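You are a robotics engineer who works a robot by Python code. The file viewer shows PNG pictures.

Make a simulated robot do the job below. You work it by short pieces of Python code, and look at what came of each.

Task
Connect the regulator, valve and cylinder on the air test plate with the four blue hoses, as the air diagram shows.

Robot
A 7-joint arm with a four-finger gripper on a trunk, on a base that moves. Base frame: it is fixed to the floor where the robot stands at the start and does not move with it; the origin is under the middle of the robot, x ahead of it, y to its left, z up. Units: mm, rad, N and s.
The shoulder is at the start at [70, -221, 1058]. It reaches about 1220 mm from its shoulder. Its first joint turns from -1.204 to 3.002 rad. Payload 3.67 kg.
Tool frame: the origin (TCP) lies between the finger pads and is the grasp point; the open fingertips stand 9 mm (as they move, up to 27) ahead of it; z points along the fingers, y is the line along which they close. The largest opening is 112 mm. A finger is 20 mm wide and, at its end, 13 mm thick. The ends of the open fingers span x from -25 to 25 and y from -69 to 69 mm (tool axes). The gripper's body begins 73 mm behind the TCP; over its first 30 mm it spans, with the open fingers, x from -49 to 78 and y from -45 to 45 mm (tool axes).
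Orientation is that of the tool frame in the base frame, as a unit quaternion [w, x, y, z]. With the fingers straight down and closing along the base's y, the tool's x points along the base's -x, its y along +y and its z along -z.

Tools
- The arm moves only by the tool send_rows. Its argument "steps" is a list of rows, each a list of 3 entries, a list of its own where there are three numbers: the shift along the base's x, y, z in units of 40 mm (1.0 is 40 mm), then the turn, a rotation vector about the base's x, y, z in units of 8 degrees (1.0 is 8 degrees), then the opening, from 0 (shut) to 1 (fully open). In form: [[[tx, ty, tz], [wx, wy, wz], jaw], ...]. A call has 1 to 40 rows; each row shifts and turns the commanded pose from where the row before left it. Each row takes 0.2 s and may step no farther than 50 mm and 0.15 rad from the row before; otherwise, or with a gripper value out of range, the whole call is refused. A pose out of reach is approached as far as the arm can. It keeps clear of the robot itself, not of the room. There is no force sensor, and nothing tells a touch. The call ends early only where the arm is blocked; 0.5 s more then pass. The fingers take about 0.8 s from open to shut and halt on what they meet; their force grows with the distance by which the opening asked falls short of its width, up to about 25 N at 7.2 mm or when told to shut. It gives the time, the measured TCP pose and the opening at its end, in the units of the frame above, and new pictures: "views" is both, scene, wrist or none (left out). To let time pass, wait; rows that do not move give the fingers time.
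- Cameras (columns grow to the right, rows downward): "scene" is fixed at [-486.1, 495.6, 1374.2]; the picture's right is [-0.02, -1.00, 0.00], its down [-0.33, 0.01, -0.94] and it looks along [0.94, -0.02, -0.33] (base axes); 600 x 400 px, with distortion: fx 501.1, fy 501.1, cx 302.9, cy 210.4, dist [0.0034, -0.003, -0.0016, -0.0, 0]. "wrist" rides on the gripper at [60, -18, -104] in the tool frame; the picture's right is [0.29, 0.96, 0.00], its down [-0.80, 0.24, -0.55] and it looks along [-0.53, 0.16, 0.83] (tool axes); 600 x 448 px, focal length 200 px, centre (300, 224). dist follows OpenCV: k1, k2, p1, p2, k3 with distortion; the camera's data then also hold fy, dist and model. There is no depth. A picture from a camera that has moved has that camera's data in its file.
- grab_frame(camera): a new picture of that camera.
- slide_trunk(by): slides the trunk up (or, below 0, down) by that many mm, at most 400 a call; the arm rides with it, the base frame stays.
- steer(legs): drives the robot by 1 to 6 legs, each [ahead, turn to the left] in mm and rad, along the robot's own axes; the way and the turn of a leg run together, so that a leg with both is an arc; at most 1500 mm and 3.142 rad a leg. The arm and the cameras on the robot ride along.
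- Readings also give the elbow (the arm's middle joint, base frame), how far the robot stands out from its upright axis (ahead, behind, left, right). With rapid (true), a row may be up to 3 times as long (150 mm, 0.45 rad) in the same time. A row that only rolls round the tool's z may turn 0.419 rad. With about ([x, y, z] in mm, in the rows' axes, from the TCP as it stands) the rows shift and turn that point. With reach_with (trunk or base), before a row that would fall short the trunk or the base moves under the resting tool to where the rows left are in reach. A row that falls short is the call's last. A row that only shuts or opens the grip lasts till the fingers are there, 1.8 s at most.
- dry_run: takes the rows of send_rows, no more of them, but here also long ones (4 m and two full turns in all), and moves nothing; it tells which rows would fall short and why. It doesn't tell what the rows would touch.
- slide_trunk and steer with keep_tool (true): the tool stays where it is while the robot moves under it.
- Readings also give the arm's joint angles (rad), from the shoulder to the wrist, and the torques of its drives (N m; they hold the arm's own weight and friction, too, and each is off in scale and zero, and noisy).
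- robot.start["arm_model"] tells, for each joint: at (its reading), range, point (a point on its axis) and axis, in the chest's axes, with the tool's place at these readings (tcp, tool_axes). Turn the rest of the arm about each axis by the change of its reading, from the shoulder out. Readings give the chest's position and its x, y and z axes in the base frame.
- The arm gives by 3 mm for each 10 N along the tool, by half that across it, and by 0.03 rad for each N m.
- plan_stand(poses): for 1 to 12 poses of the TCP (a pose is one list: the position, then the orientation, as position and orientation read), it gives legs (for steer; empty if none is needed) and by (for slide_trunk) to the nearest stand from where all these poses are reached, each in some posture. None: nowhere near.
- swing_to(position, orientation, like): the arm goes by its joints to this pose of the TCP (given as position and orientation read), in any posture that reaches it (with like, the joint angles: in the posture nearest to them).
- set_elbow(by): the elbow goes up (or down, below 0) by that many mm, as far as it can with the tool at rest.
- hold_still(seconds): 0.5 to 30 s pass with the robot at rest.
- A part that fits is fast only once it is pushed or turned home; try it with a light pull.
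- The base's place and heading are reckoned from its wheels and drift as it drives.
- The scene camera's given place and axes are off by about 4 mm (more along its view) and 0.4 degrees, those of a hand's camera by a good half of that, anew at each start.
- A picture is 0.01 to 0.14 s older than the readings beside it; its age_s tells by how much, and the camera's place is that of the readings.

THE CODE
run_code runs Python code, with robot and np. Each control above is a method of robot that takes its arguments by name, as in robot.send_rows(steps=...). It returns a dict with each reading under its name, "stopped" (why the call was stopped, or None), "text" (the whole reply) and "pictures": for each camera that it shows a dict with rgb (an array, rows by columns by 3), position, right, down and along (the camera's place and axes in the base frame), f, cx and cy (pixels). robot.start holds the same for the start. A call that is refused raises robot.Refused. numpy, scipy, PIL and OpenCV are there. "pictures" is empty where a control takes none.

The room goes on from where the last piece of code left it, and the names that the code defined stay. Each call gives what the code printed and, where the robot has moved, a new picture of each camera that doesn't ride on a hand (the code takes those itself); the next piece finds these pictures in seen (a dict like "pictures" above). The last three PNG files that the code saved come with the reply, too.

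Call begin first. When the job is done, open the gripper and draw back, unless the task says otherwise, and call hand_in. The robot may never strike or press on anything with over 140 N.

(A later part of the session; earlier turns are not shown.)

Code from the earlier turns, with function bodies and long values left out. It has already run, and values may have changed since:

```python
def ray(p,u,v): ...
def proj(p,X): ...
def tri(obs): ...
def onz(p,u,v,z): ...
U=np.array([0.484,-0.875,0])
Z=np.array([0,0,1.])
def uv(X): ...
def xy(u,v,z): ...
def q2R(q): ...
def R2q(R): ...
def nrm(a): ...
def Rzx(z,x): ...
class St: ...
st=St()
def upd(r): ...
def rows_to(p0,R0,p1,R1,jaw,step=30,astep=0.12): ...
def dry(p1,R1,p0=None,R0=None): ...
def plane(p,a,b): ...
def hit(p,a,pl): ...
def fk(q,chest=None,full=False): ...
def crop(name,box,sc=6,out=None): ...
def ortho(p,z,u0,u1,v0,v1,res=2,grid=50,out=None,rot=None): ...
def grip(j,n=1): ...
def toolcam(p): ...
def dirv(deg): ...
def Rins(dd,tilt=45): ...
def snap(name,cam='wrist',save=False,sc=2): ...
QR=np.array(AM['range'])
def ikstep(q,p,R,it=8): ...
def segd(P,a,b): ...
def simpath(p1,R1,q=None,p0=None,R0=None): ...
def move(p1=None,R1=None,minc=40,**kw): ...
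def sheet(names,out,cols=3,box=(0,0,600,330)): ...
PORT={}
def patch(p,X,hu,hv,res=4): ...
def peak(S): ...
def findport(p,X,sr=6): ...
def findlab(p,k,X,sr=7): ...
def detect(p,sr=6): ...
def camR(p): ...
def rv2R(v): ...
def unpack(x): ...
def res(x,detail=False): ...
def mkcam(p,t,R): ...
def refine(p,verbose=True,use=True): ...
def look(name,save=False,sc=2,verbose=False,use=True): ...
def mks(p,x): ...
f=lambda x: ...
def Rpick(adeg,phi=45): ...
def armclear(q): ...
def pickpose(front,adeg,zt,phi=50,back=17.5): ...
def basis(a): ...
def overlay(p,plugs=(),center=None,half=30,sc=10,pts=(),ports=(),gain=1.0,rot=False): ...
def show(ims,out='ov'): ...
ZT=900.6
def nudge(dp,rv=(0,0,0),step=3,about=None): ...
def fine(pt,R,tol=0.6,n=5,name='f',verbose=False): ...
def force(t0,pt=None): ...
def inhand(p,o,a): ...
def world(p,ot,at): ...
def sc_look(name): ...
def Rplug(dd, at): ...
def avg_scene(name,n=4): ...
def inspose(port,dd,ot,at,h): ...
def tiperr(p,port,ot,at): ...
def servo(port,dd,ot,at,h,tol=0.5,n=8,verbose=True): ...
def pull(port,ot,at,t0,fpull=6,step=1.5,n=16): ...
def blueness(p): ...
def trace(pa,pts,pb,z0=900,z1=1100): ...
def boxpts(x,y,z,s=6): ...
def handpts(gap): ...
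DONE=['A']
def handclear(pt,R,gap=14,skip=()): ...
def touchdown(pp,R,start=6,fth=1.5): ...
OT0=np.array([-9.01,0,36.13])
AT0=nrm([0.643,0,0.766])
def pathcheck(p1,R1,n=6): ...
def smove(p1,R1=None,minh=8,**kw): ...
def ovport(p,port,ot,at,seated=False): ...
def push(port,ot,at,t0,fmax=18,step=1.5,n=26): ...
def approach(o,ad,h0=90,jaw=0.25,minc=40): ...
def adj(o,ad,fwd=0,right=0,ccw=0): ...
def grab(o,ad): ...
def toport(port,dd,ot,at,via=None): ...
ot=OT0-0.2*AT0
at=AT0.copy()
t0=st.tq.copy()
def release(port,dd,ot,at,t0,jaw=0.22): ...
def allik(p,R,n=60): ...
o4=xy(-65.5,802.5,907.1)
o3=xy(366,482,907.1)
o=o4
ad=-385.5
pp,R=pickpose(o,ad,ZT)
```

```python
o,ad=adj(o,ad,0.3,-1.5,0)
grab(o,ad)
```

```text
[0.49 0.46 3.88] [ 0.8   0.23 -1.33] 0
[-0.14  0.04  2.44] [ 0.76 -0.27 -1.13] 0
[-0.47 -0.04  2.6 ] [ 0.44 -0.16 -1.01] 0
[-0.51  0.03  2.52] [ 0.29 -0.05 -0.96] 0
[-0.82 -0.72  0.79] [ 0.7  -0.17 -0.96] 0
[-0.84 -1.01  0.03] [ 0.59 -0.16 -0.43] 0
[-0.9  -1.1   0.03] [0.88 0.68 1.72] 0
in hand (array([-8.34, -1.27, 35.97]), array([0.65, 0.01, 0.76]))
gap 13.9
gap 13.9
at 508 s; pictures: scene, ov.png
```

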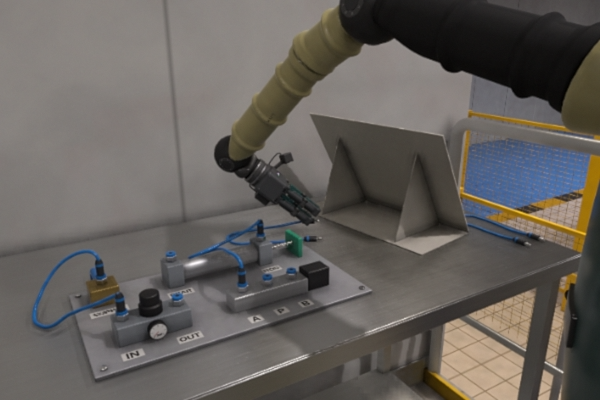

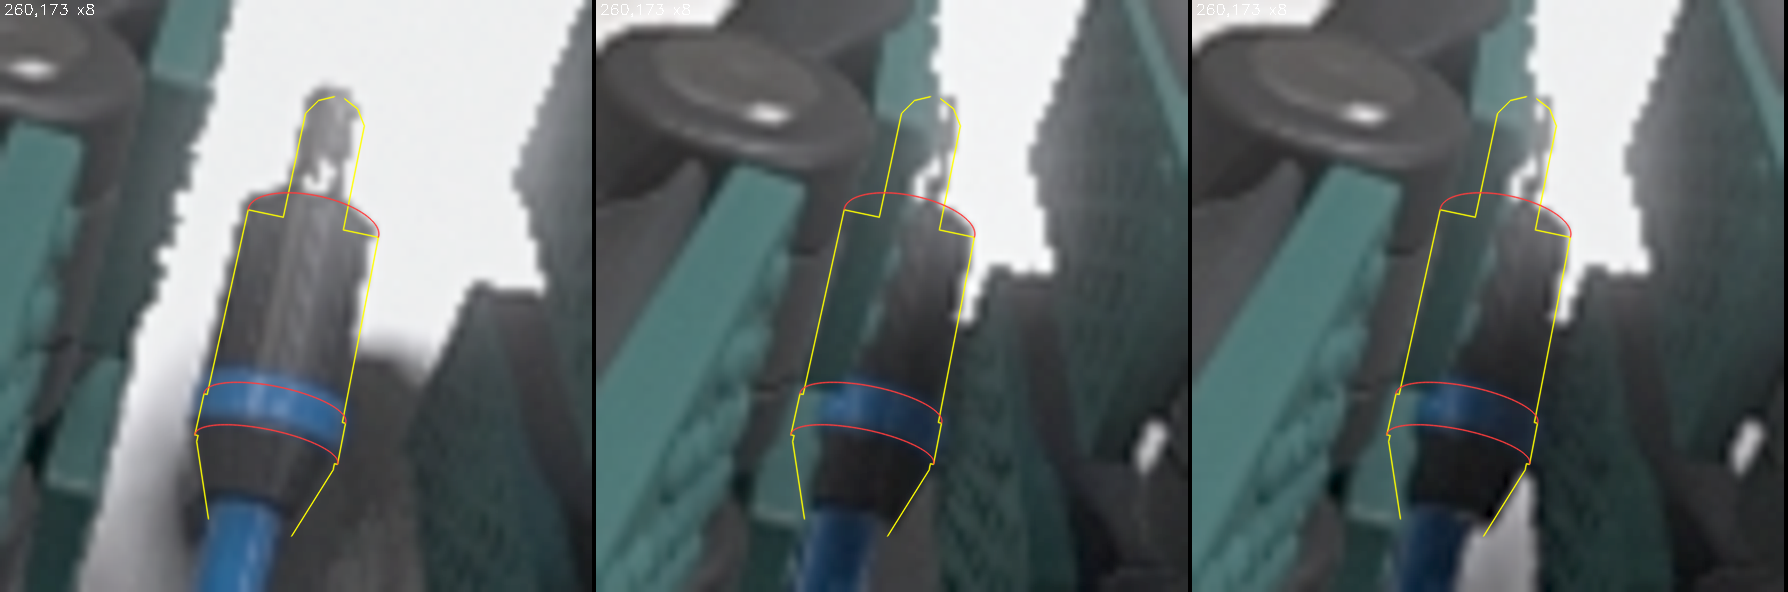

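```python
ot=OT0+0.4*AT0;at=AT0.copy()
smove(xy(-130,825,1100),Rins(-385,-40),step=10)
smove(xy(-170,835,1250),Rins(-385,-20),step=10);sc_look('sa')
smove(xy(-200,830,1420),Rins(-385,0),step=10);sc_look('sb');print(st.q)
for b,u in((-320,-260),(-250,-330),(-180,-400)):
    smove(xy(u,800,1420),Rins(b,0),astep=0.08,step=10);print(b,st.q)
Ri=Rplug(-150,at)
print(dry(xy(-600,830,1330),Ri),simpath(xy(-600,830,1330),Ri))
print(dry(xy(-600,830,1330),Rplug(-100,at)),simpath(xy(-600,830,1330),Rplug(-100,at)))
sc_look('sc')
show([overlay(n,[],center=xy(-260,830,1120),half=100,sc=3,gain=1.2) for n in('sa','sb','sc')])
```

```text
[2.57 0.56 0.24 1.07 2.54 1.53 2.52]
-320 [2.53 0.61 0.47 1.15 2.39 1.57 1.57]
-250 [2.39 0.6  0.73 1.06 2.27 1.65 0.45]
-180 [ 2.26  0.53  0.92  0.95  2.18  1.71 -0.72]
would fall short: row 3 (row 3: the arm is stretched; short by 30.0 mm and 0.122 rad; the last pose is in reach with the trunk moved by 50.0 mm; with reach_with the robot looks for a place from which the rows are in reach) (array([ 1.94, -0.04,  0.69,  0.38,  1.85,  1.83, -1.35]), np.float64(371.1989540129287), np.float64(136.00331744809614), np.float64(0.046226314852070134))
every row is in reach (array([ 2.15,  0.27,  0.85,  1.05,  1.63,  1.29, -1.71]), np.float64(358.9937731878176), np.float64(130.09875767435574), np.float64(9.707392493235978e-06))
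at 532 s; pictures: scene, ov.png
```

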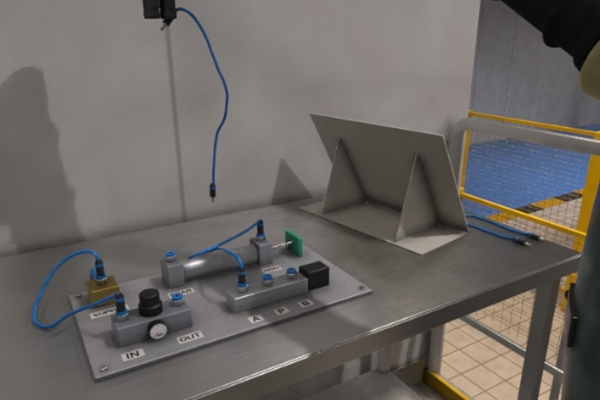

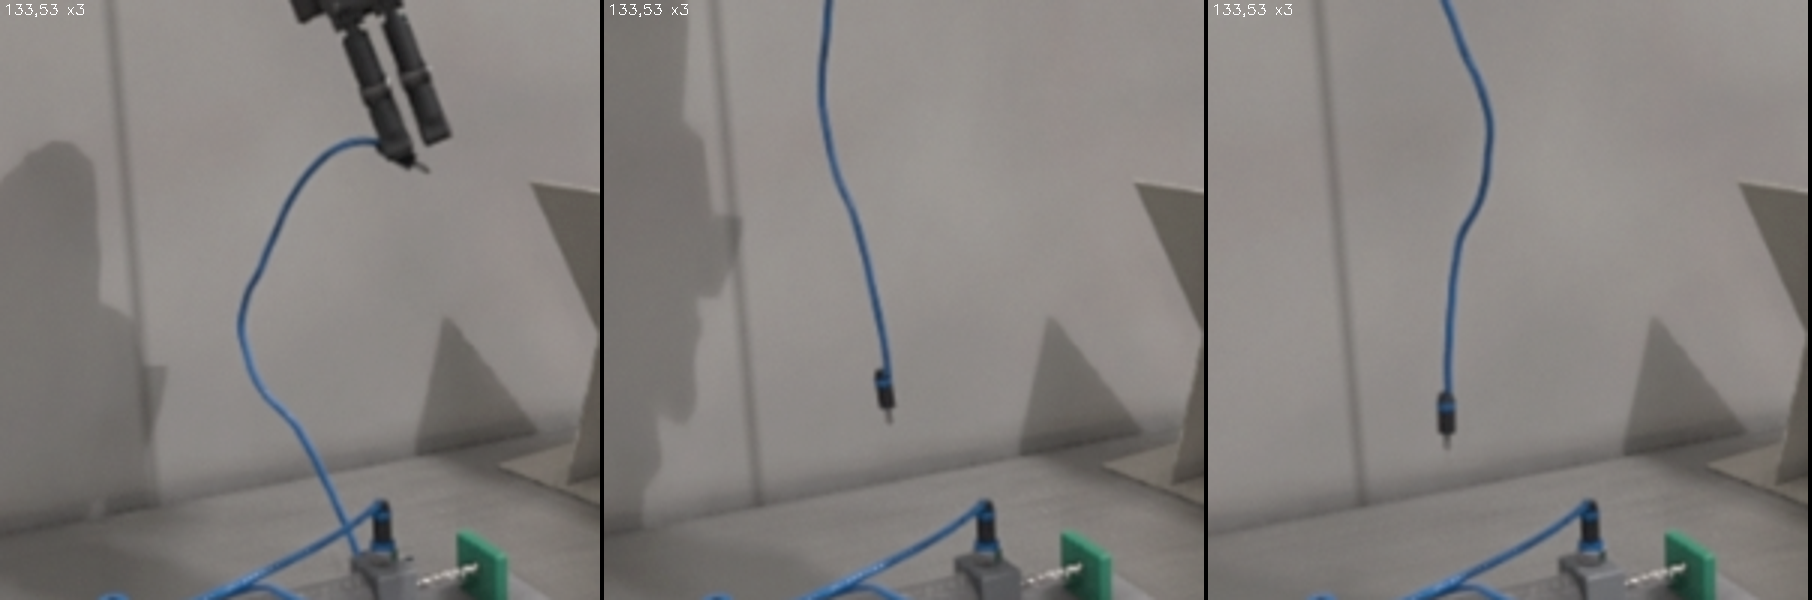

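```python
Ri=Rplug(-110,at)
smove(xy(-500,800,1370),Ri,step=10,astep=0.07)
smove(xy(-630,800,1305),Ri,step=10);upd(robot.hold_still(seconds=3));sc_look('sa')
smove(xy(-628,799,1277),Ri,step=5)
smove(xy(-570,775,1240),Ri,step=6);sc_look('sb')
smove(xy(-510,745,1140),Rplug(-135,at),step=8,astep=0.05);sc_look('sc');print(st.q)
p=look('w2',save=True)
show([overlay(n,[],center=xy(-540,820,1040),half=120,sc=2,gain=1.2) for n in('sa','sb','sc')])
```

```text
[ 2.08  0.3   0.73  1.33  1.65  1.5  -0.94]
at 556 s; pictures: scene, w2.png, ov.png
```

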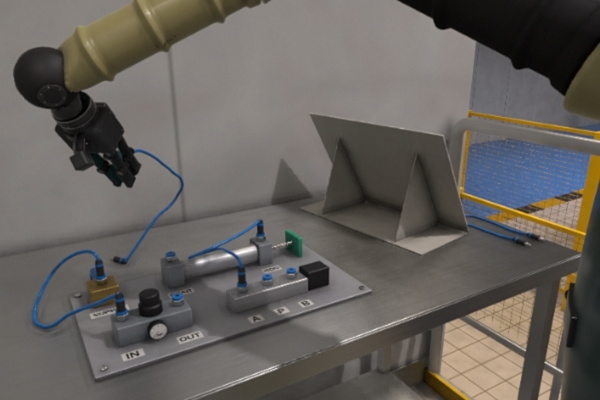

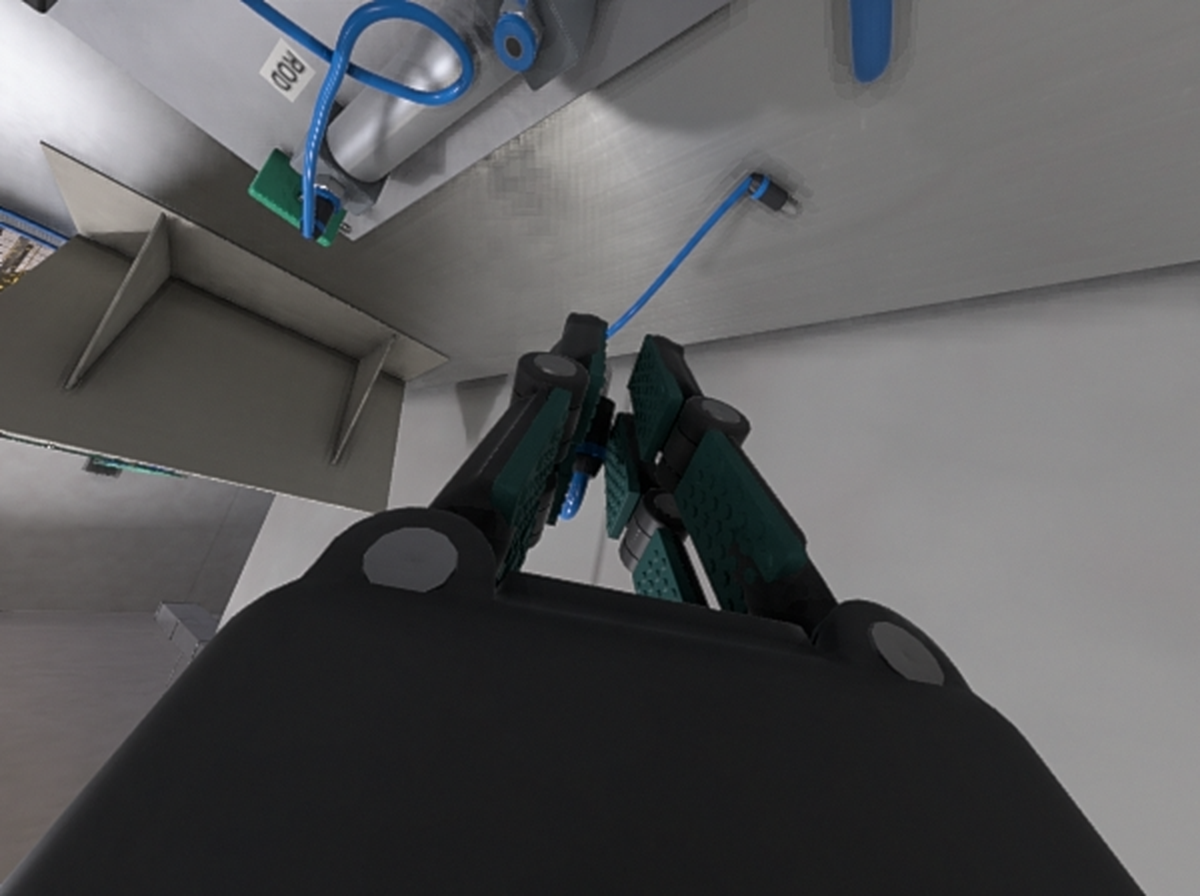

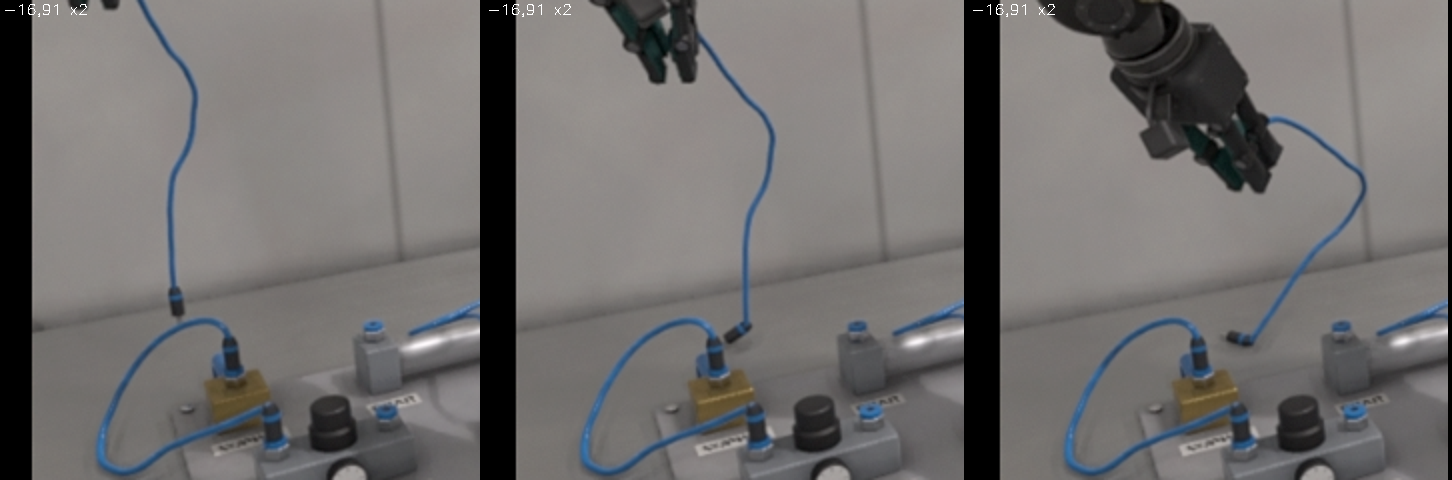

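```python
toport('REAR',-155,ot,at)
```

```text
e [ -1.    -1.67 -34.2 ] [-1.51 -2.33 -1.53] 3
  e [ 0.4   1.38 -1.42] [-1.37 -3.29 -1.71] 2
  e [-0.2   0.23  0.09] [-1.3  -2.87 -1.45] 2
[ 1.97  0.29  0.7   1.37  1.76  1.56 -0.58] 13.9
at 562 s; pictures: scene, ov.png, w.png
```

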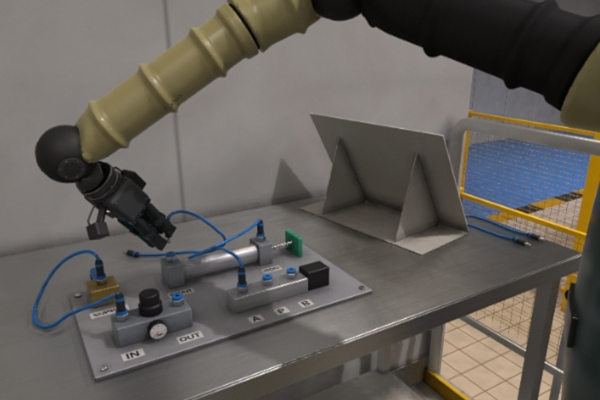

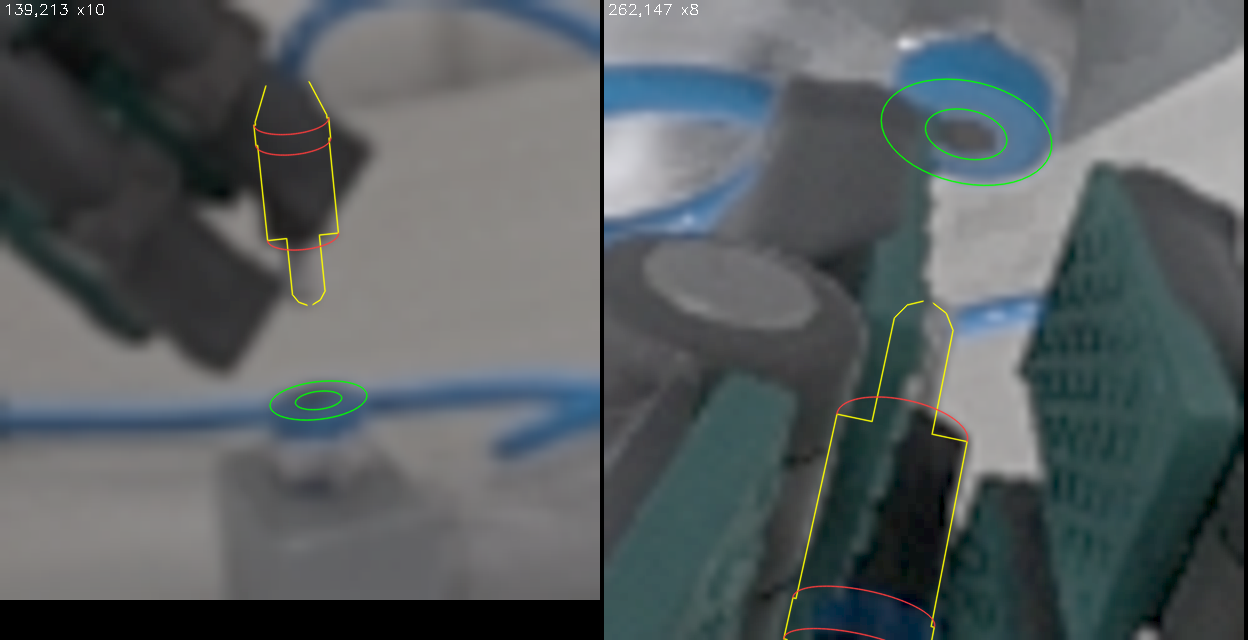

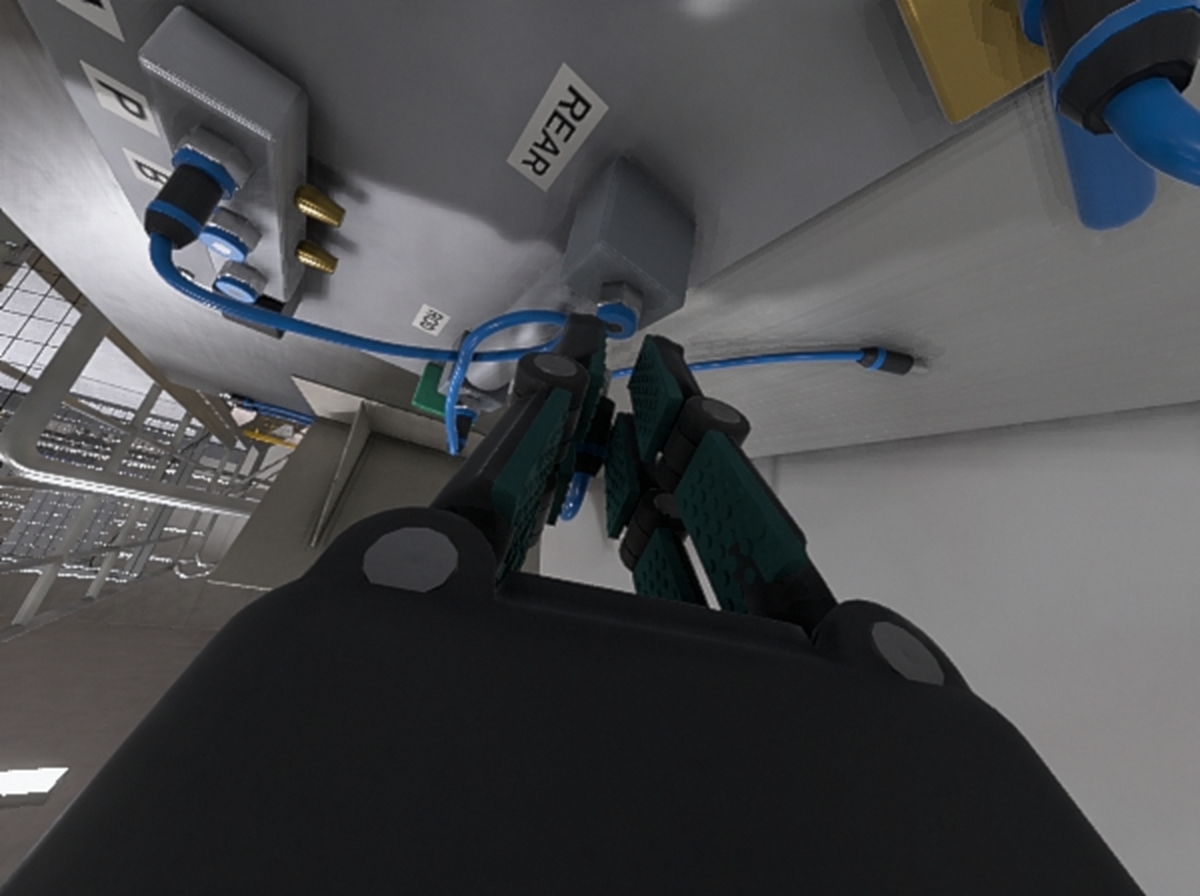

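```python
p=servo('REAR',-155,ot,at,4,tol=0.6,n=6);t0=st.tq.copy()
s2=avg_scene('sb',8);pl=world(p,ot,at);X=PORT['REAR']
cs=[p['tp']+p['tR']@np.array([x,y,26.4]) for x in(-25,5,25) for y in(-7,-17)]
show([overlay(s2,[pl],center=X+12*Z,half=20,sc=16,gain=1.5,ports=[X],pts=cs),overlay(s2,[],center=X+12*Z,half=20,sc=16,gain=1.5),overlay(p,[pl],center=X+12*Z,half=30,sc=10,gain=1.8,ports=[X])])
```

```text
e [ -0.22   0.22 -15.88] [-1.29 -2.88 -1.5 ] 2
  e [ 0.64 -0.84  0.33] [-1.8  -2.07 -2.18] 1
  e [ 0.7   0.38 -0.99] [-2.18 -2.79 -2.95] 1
  e [ 0.56  0.06 -0.91] [-1.49 -1.9  -1.23] 1
at 564 s; pictures: scene, ov.png
```

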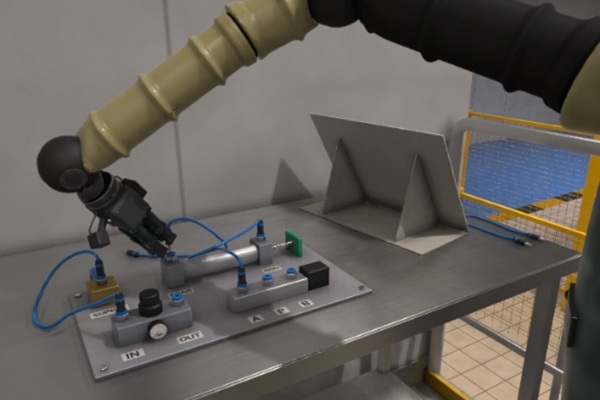

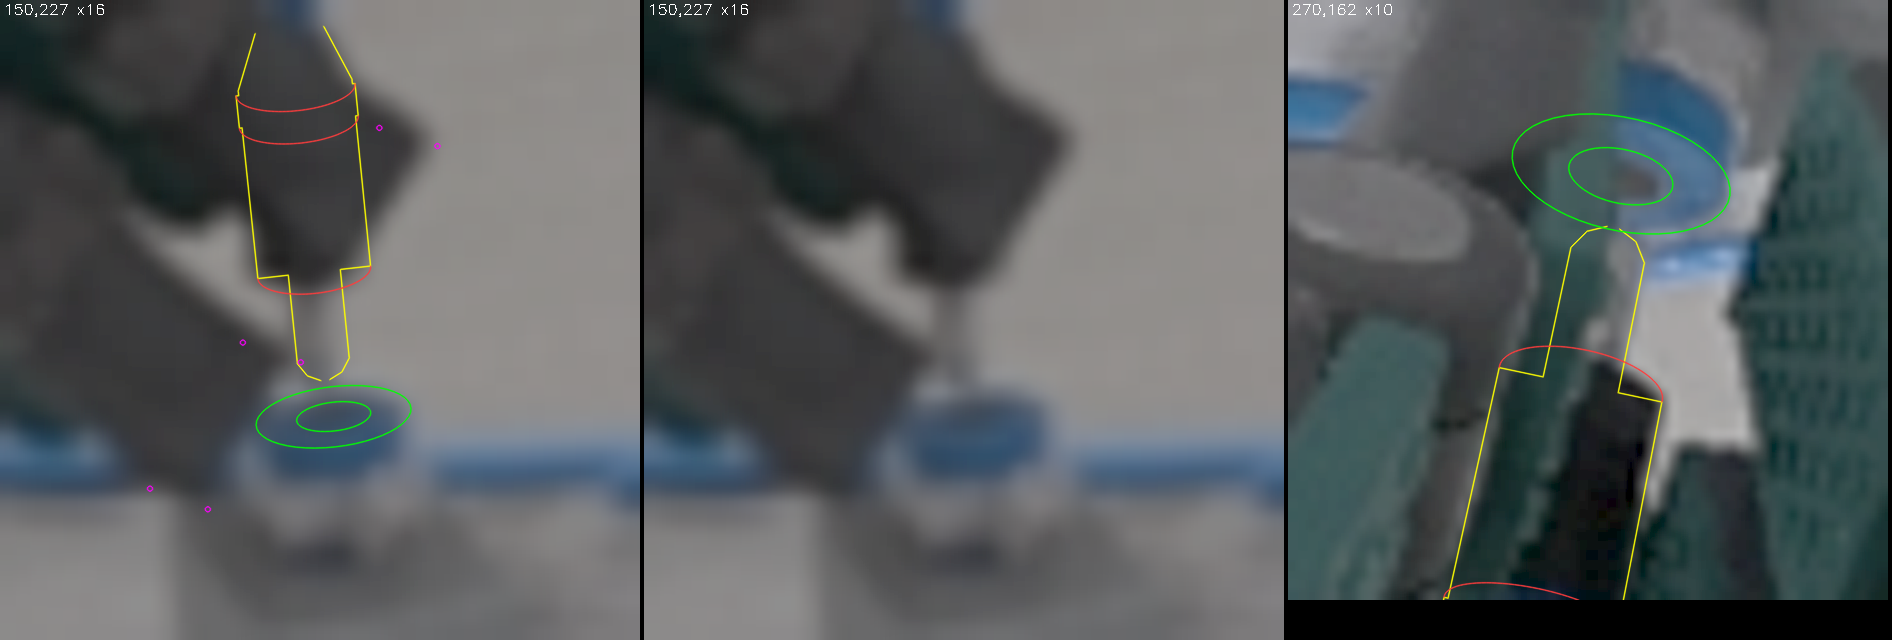

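```python
nudge(1.2*dirv(15)-1.5*Z);p=look('f');print(uv(tiperr(p,'REAR',ot,at)));t0=st.tq.copy()
p=push('REAR',ot,at,t0)
ovport(p,'REAR',ot,at)
```

```text
[0.98 0.28 2.12]
tip [ 0.23 -0.23  1.77] F [0.28 0.39 0.17] 1 13.9
tip [-0.02 -0.91 -0.17] F [ 0.2   0.47 -0.74] 1 13.9
tip [ 0.68 -0.84 -0.81] F [-0.1   0.04 -0.11] 1 13.9
tip [ 1.03 -0.01 -3.08] F [0.67 2.68 1.37] 1 13.9
tip [ 1.33  0.16 -4.46] F [1.05 2.4  1.74] 1 13.9
tip [ 0.97  0.04 -4.58] F [1.34 2.81 2.58] 1 13.9
tip [ 1.32  0.13 -5.95] F [1.5  2.22 5.18] 1 13.9
tip [ 0.94  0.21 -7.97] F [ 2.57 -0.84  2.86] 1 13.9
tip [ 1.21  0.16 -8.62] F [2.15 1.71 4.15] 1 13.9
tip [ 1.28  0.15 -9.25] F [0.94 0.22 6.12] 1 13.9
tip [ 1.59  0.35 -9.72] F [-0.05 -1.77  7.15] 1 13.9
tip [  1.16   0.16 -10.15] F [-0.51 -0.56  9.81] 1 13.9
tip [  1.22   0.14 -10.31] F [ 1.62  0.53 11.49] 1 13.9
tip [  0.39   0.   -12.66] F [ 1.96 -0.1  10.12] 1 13.9
tip [  0.74   0.08 -14.49] F [ 1.5   0.25 12.52] 1 13.9
tip [  0.89   0.23 -14.84] F [ 1.83  0.63 16.79] 1 13.9
tip [  0.84   0.31 -14.92] F [ 0.36  2.71 18.73] 1 13.9
at 573 s; pictures: scene, ov.png
```

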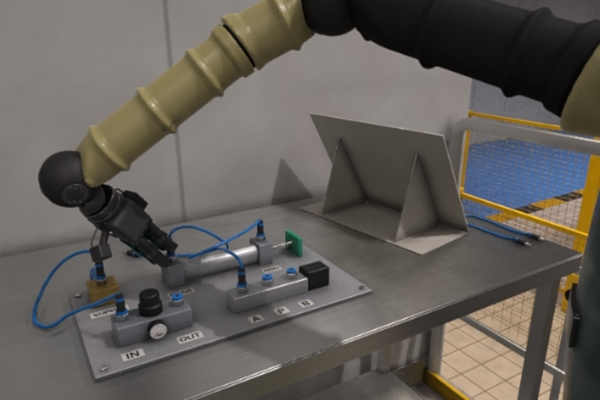

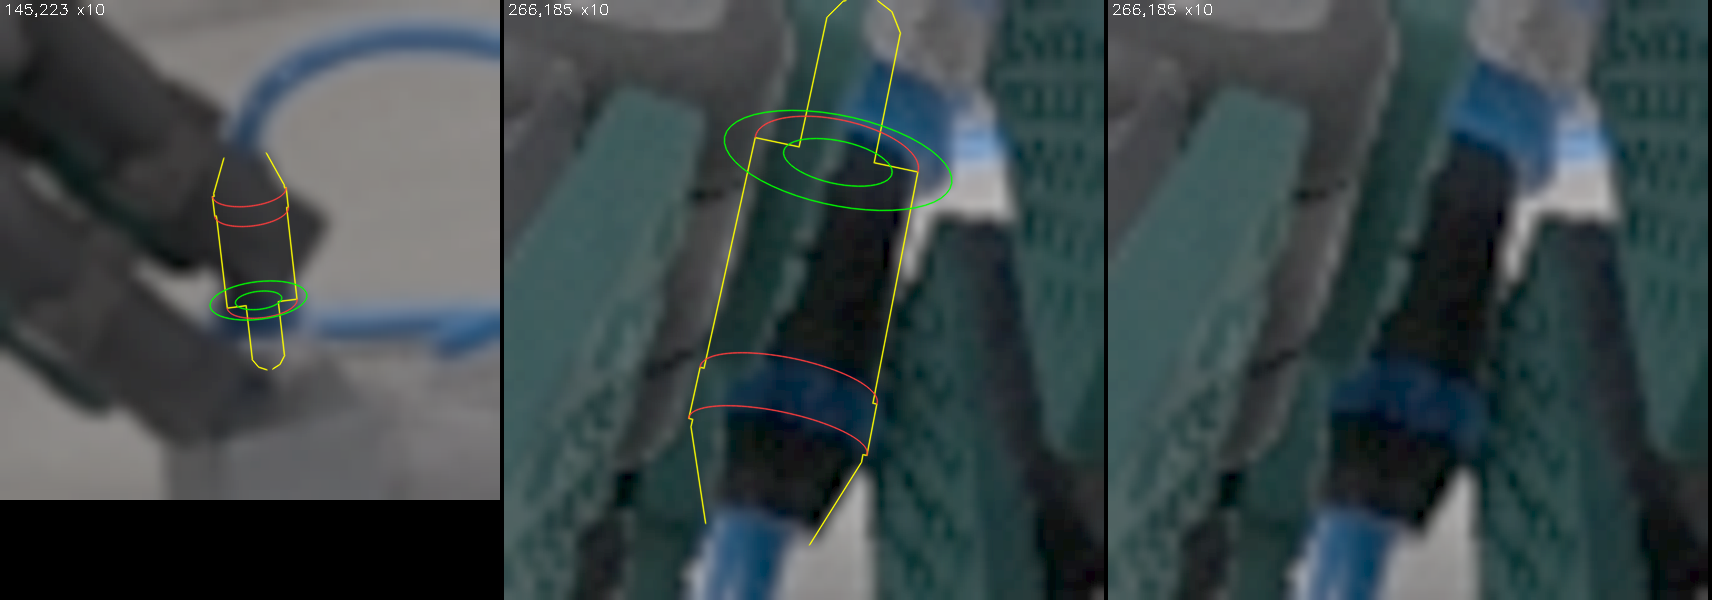

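```python
release('REAR',-155,ot,at,t0)
smove(xy(-500,780,1130),Rins(-170,0),jaw=0.6)
smove(xy(-510,850,1030),Rins(-210,0));p=look('w',save=True,verbose=True);print(st.q,uv(st.r['elbow']));s2=avg_scene('sb')
c=uv(onz(s2,131,254,907.1));print(c)
ortho('w',907.1,round(c[0],-1)-50,round(c[0],-1)+70,round(c[1],-1)-60,round(c[1],-1)+60,res=8,grid=10,out='or1');
```

```text
tip [  0.55   0.27 -14.62] F [-0.18  0.17 13.13] 1
tip [  0.66   0.27 -14.82] F [ 0.59  2.32 10.66] 1
tip [  0.54   0.27 -14.74] F [-2.15  1.64  8.41] 1
tip [  0.85   0.35 -15.05] F [-4.03  1.64  3.48] 1
tip [  0.9    0.27 -15.02] F [-1.7   1.88 -0.55] 1
tip [  0.65   0.22 -14.76] F [-1.82  1.76 -2.78] 1
tip [  1.05   0.26 -15.12] F [-2.59  1.76 -7.19] 1
move err [-4.1   2.38 -0.8 ] [ 0. -0. -0.]
[ 1.8   0.41  0.9   0.85  2.12  1.31 -0.17] [-170.84  528.85 1362.2 ]
[-489.76  892.19  907.1 ]
at 584 s; pictures: scene, w.png, or1.png
```

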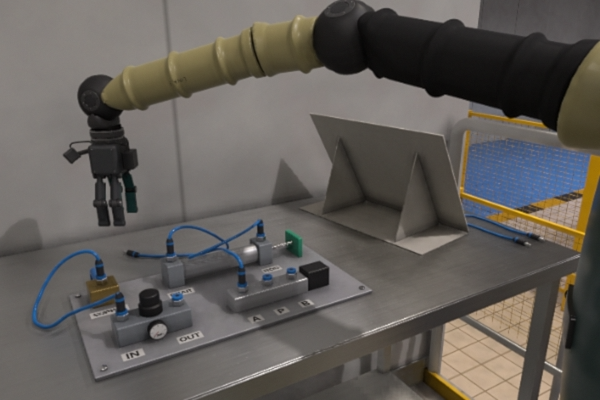

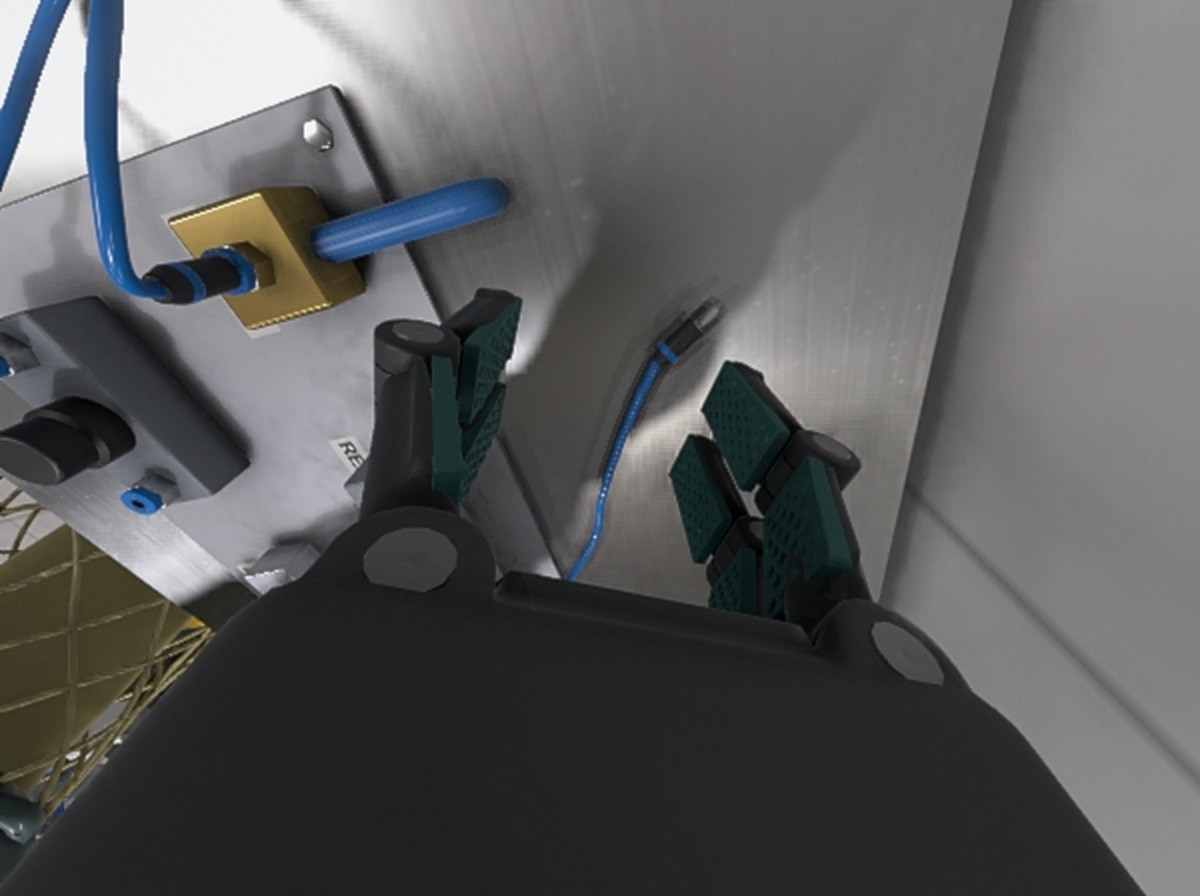

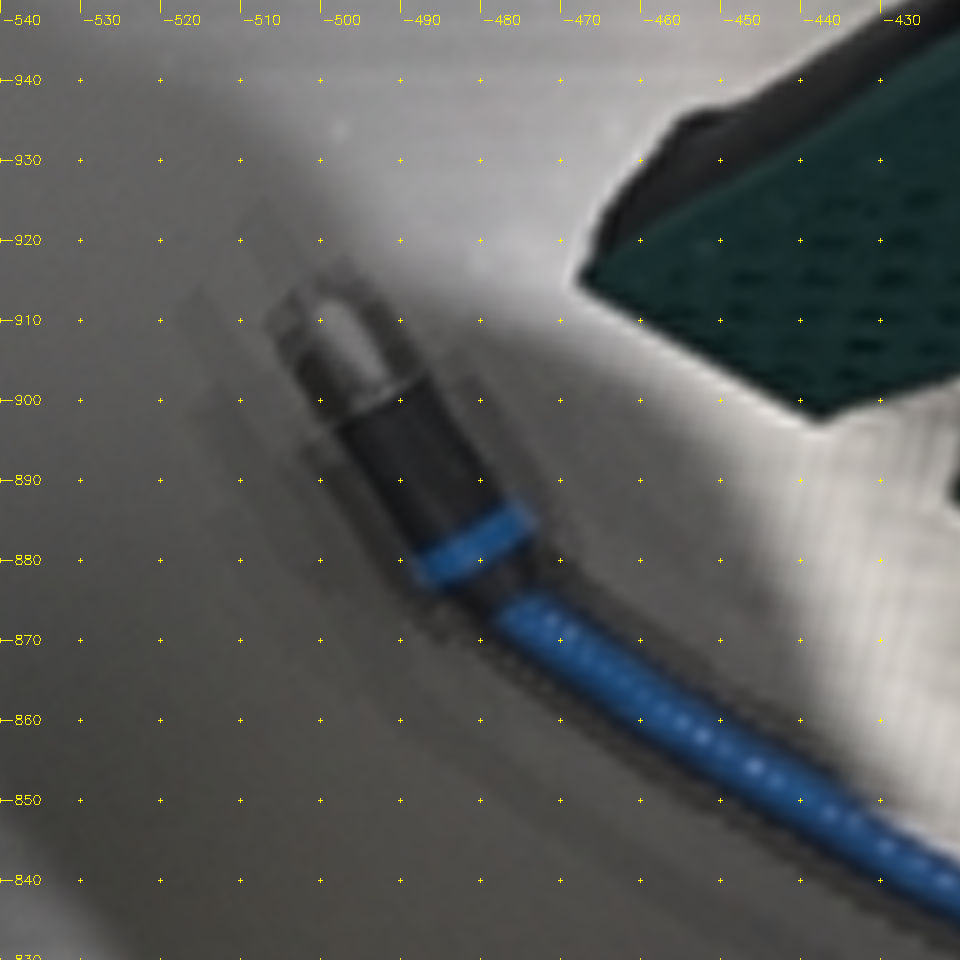

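```python
o=xy(-492,900,907.1);ad=-238
pp,R=pickpose(o,ad,ZT);print(simpath(pp+100*Z,R),simpath(pp,R),dry(pp+100*Z,R))
smove(st.p+40*Z)
approach(o,ad,h0=100)
```

```text
(array([2.02, 0.62, 0.6 , 1.47, 0.91, 0.43, 1.51]), np.float64(237.1878898296149), np.float64(78.40931411571125), np.float64(0.0007089010231467477)) (array([1.82, 0.64, 0.71, 1.41, 0.69, 0.45, 1.62]), np.float64(179.8512249499853), np.float64(78.42661541470318), np.float64(0.0008684821169530067)) every row is in reach
{'table': 0.0, 'REARplug': 22.3, 'REAR': 38.6, 'cyl': 40.6, 'plate': 45.4} (array([2.01, 0.63, 0.61, 1.47, 0.91, 0.44, 1.5 ]), np.float64(240.4799385814955), np.float64(78.41592395138969), np.float64(0.0006413545483216805))
[1.85 0.65 0.7  1.42 0.73 0.46 1.59] [ -42.69  537.84 1368.  ] 0
at 592 s; pictures: scene, ov.png
```

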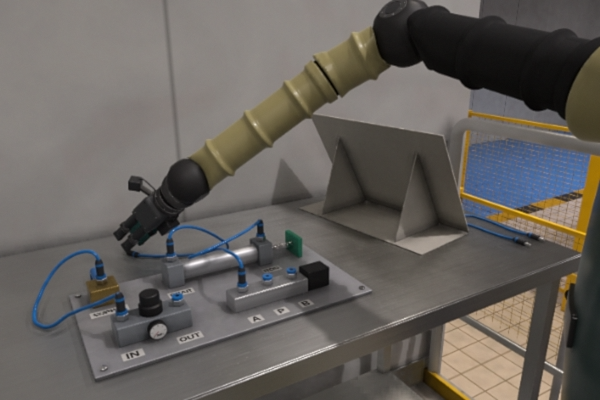

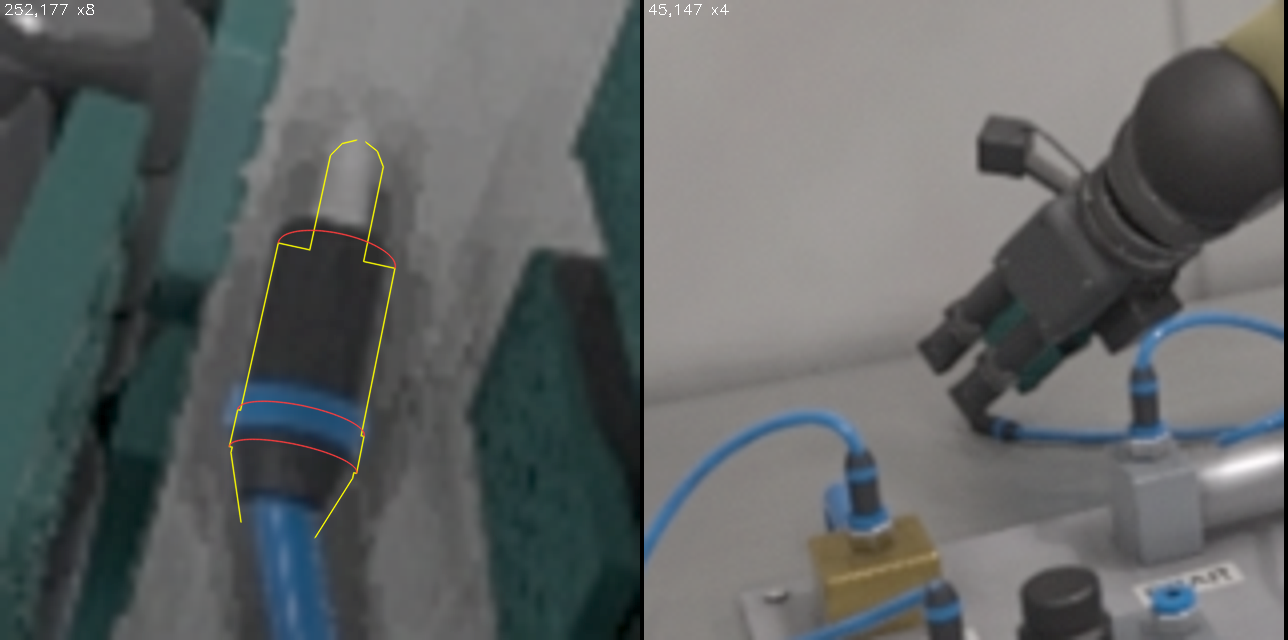

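```python
o,ad=adj(o,ad,1.4,-0.6,0)
grab(o,ad)
```

```text
[-1.15  0.08  3.3 ] [-0.94  1.3  -0.95] 0
[ 1.19 -0.41  3.15] [ 0.14  0.77 -0.03] 0
[-0.31  0.54  2.  ] [ 0.23 -0.08  0.  ] 0
[-0.31  0.43  1.49] [ 0.23  0.35 -0.07] 0
[-0.13  0.75  0.18] [-0.46  1.15 -0.61] 0
[0.78 0.78 0.58] [-0.17  1.16  0.01] 0
[0.72 0.7  0.6 ] [-0.71  2.14  0.87] 0
[0.41 0.67 0.91] [-0.57  1.92  1.47] 0
[-0.46  0.18  0.65] [0.97 1.03 3.45] 0
in hand (array([-9.67,  0.18, 35.71]), array([ 0.64, -0.  ,  0.77]))
gap 14.1
gap 14.1
at 602 s; pictures: scene, ov.png
```

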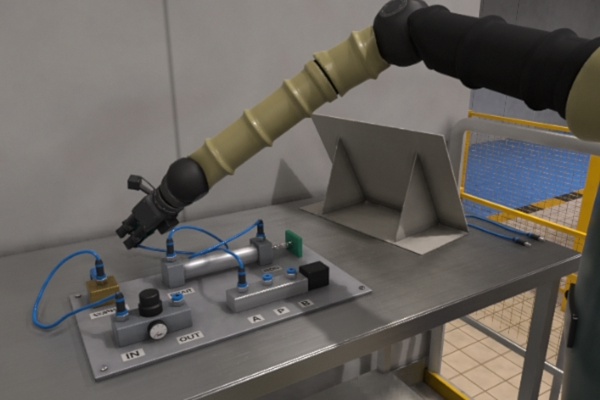

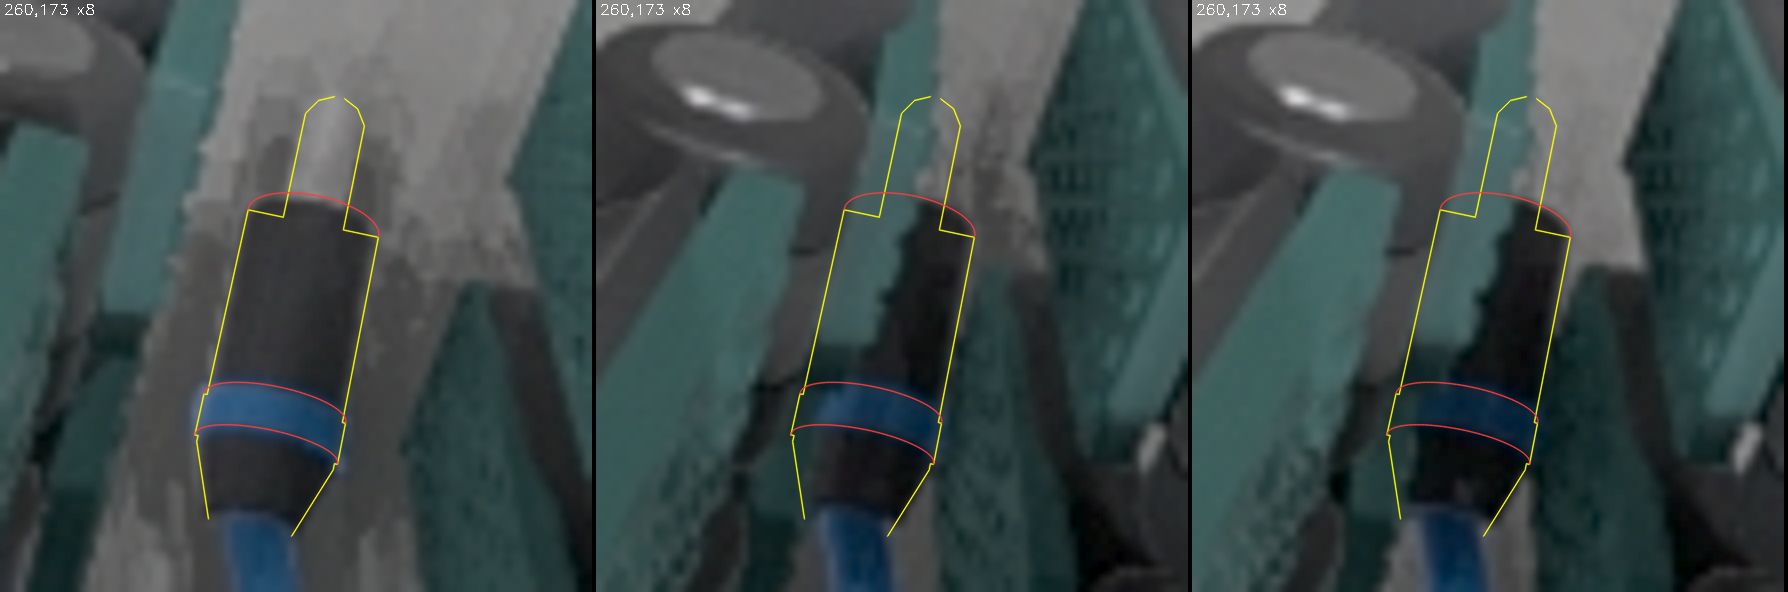

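```python
ot=OT0-0.3*AT0;at=AT0.copy()
smove(xy(-460,850,1120),step=12)
smove(xy(-420,790,1260),Rins(-220,0),step=12,astep=0.08);sc_look('sa');print(st.q)
smove(xy(-380,720,1290),Rins(-150,0),step=10,astep=0.08)
smove(xy(-340,650,1280),Rins(-80,10),step=10,astep=0.08);sc_look('sb');print(st.q)
smove(xy(-275,570,1150),Rplug(-75,at),step=10,astep=0.06);sc_look('sc');print(st.q,uv(st.r['elbow']))
look('w',save=True)
show([overlay(n,[],center=xy(-370,680,1100),half=120,sc=2,gain=1.2) for n in('sa','sb','sc')])
```

```text
[2.22 0.56 0.75 1.17 2.25 1.43 0.05]
[ 2.34  0.91  0.98  1.79  1.86  1.46 -1.98]
[ 2.37  1.16  0.79  2.36  1.04  1.29 -1.56] [ 232.25  435.58 1421.1 ]
at 620 s; pictures: scene, w.png, ov.png
```

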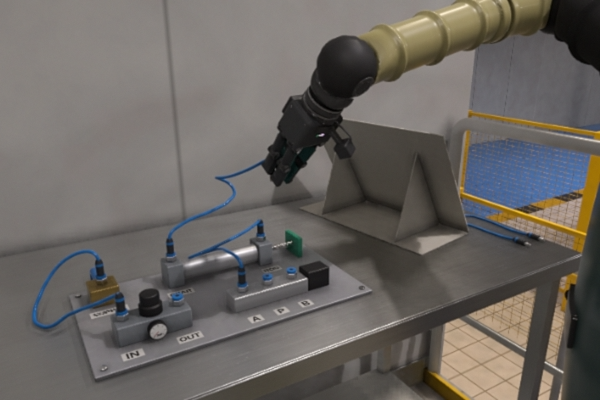

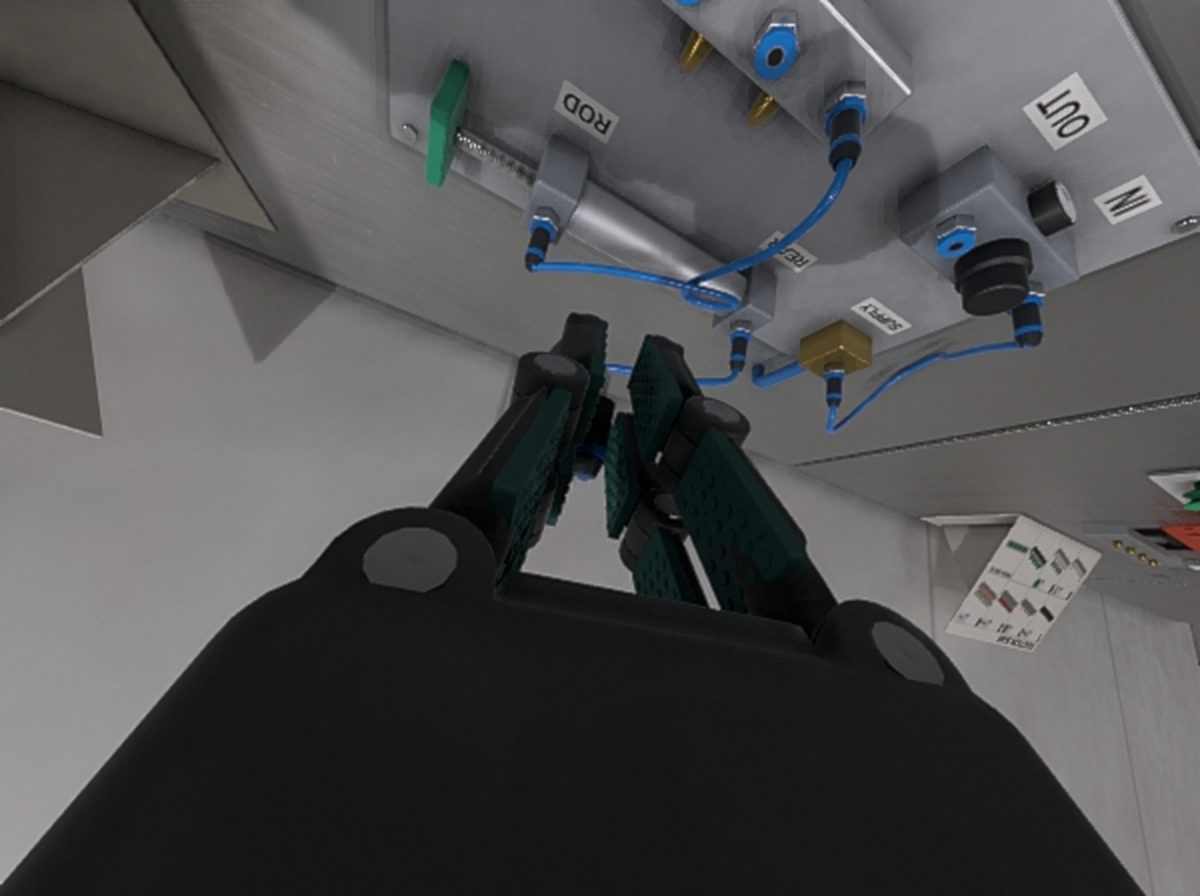

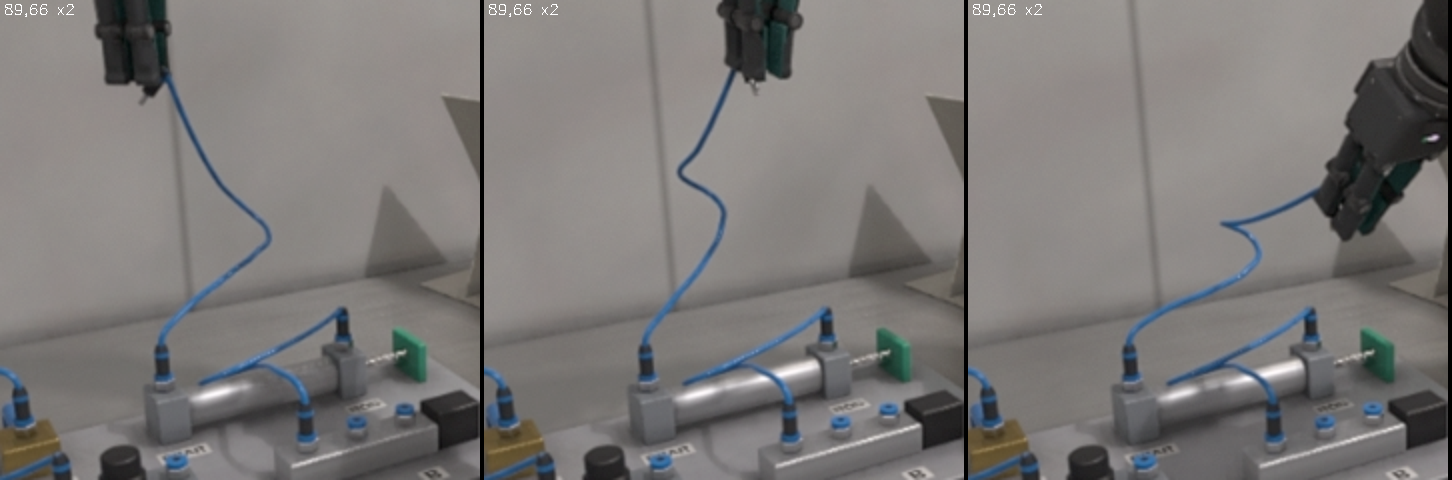

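```python
for dd in(-75,-85,-95,-105):print(dd,handclear(*inspose('B',dd,ot,at,-14),gap=25),simpath(*inspose('B',dd,ot,at,-14))[0])
toport('B',-90,ot,at)
```

```text
-75 {'sol': -1.0, 'B': 6.8, 'valve': 8.8, 'P': 19.7, 'plate': 31.3} [ 2.06  1.13  0.66  2.42  0.6   1.23 -1.27]
-85 {'sol': 1.6, 'B': 6.8, 'valve': 11.2, 'P': 17.3, 'plate': 31.3} [ 2.03  1.04  0.69  2.4   0.67  1.35 -1.08]
-95 {'sol': 4.8, 'B': 6.8, 'valve': 11.0, 'P': 14.8, 'plate': 31.3} [ 2.01  0.96  0.72  2.37  0.77  1.44 -0.91]
-105 {'B': 6.8, 'valve': 7.6, 'sol': 8.9, 'P': 12.3, 'plate': 31.3} [ 1.99  0.89  0.75  2.33  0.89  1.52 -0.76]
  e [ -0.6    1.91 -33.4 ] [-4.55  1.67 -8.97] 6
  e [0.33 0.05 0.21] [-2.91  0.61 -0.54] 4
[ 2.08  1.02  0.73  2.41  0.78  1.42 -1.04] 14.1
at 625 s; pictures: scene, ov.png, w.png
```

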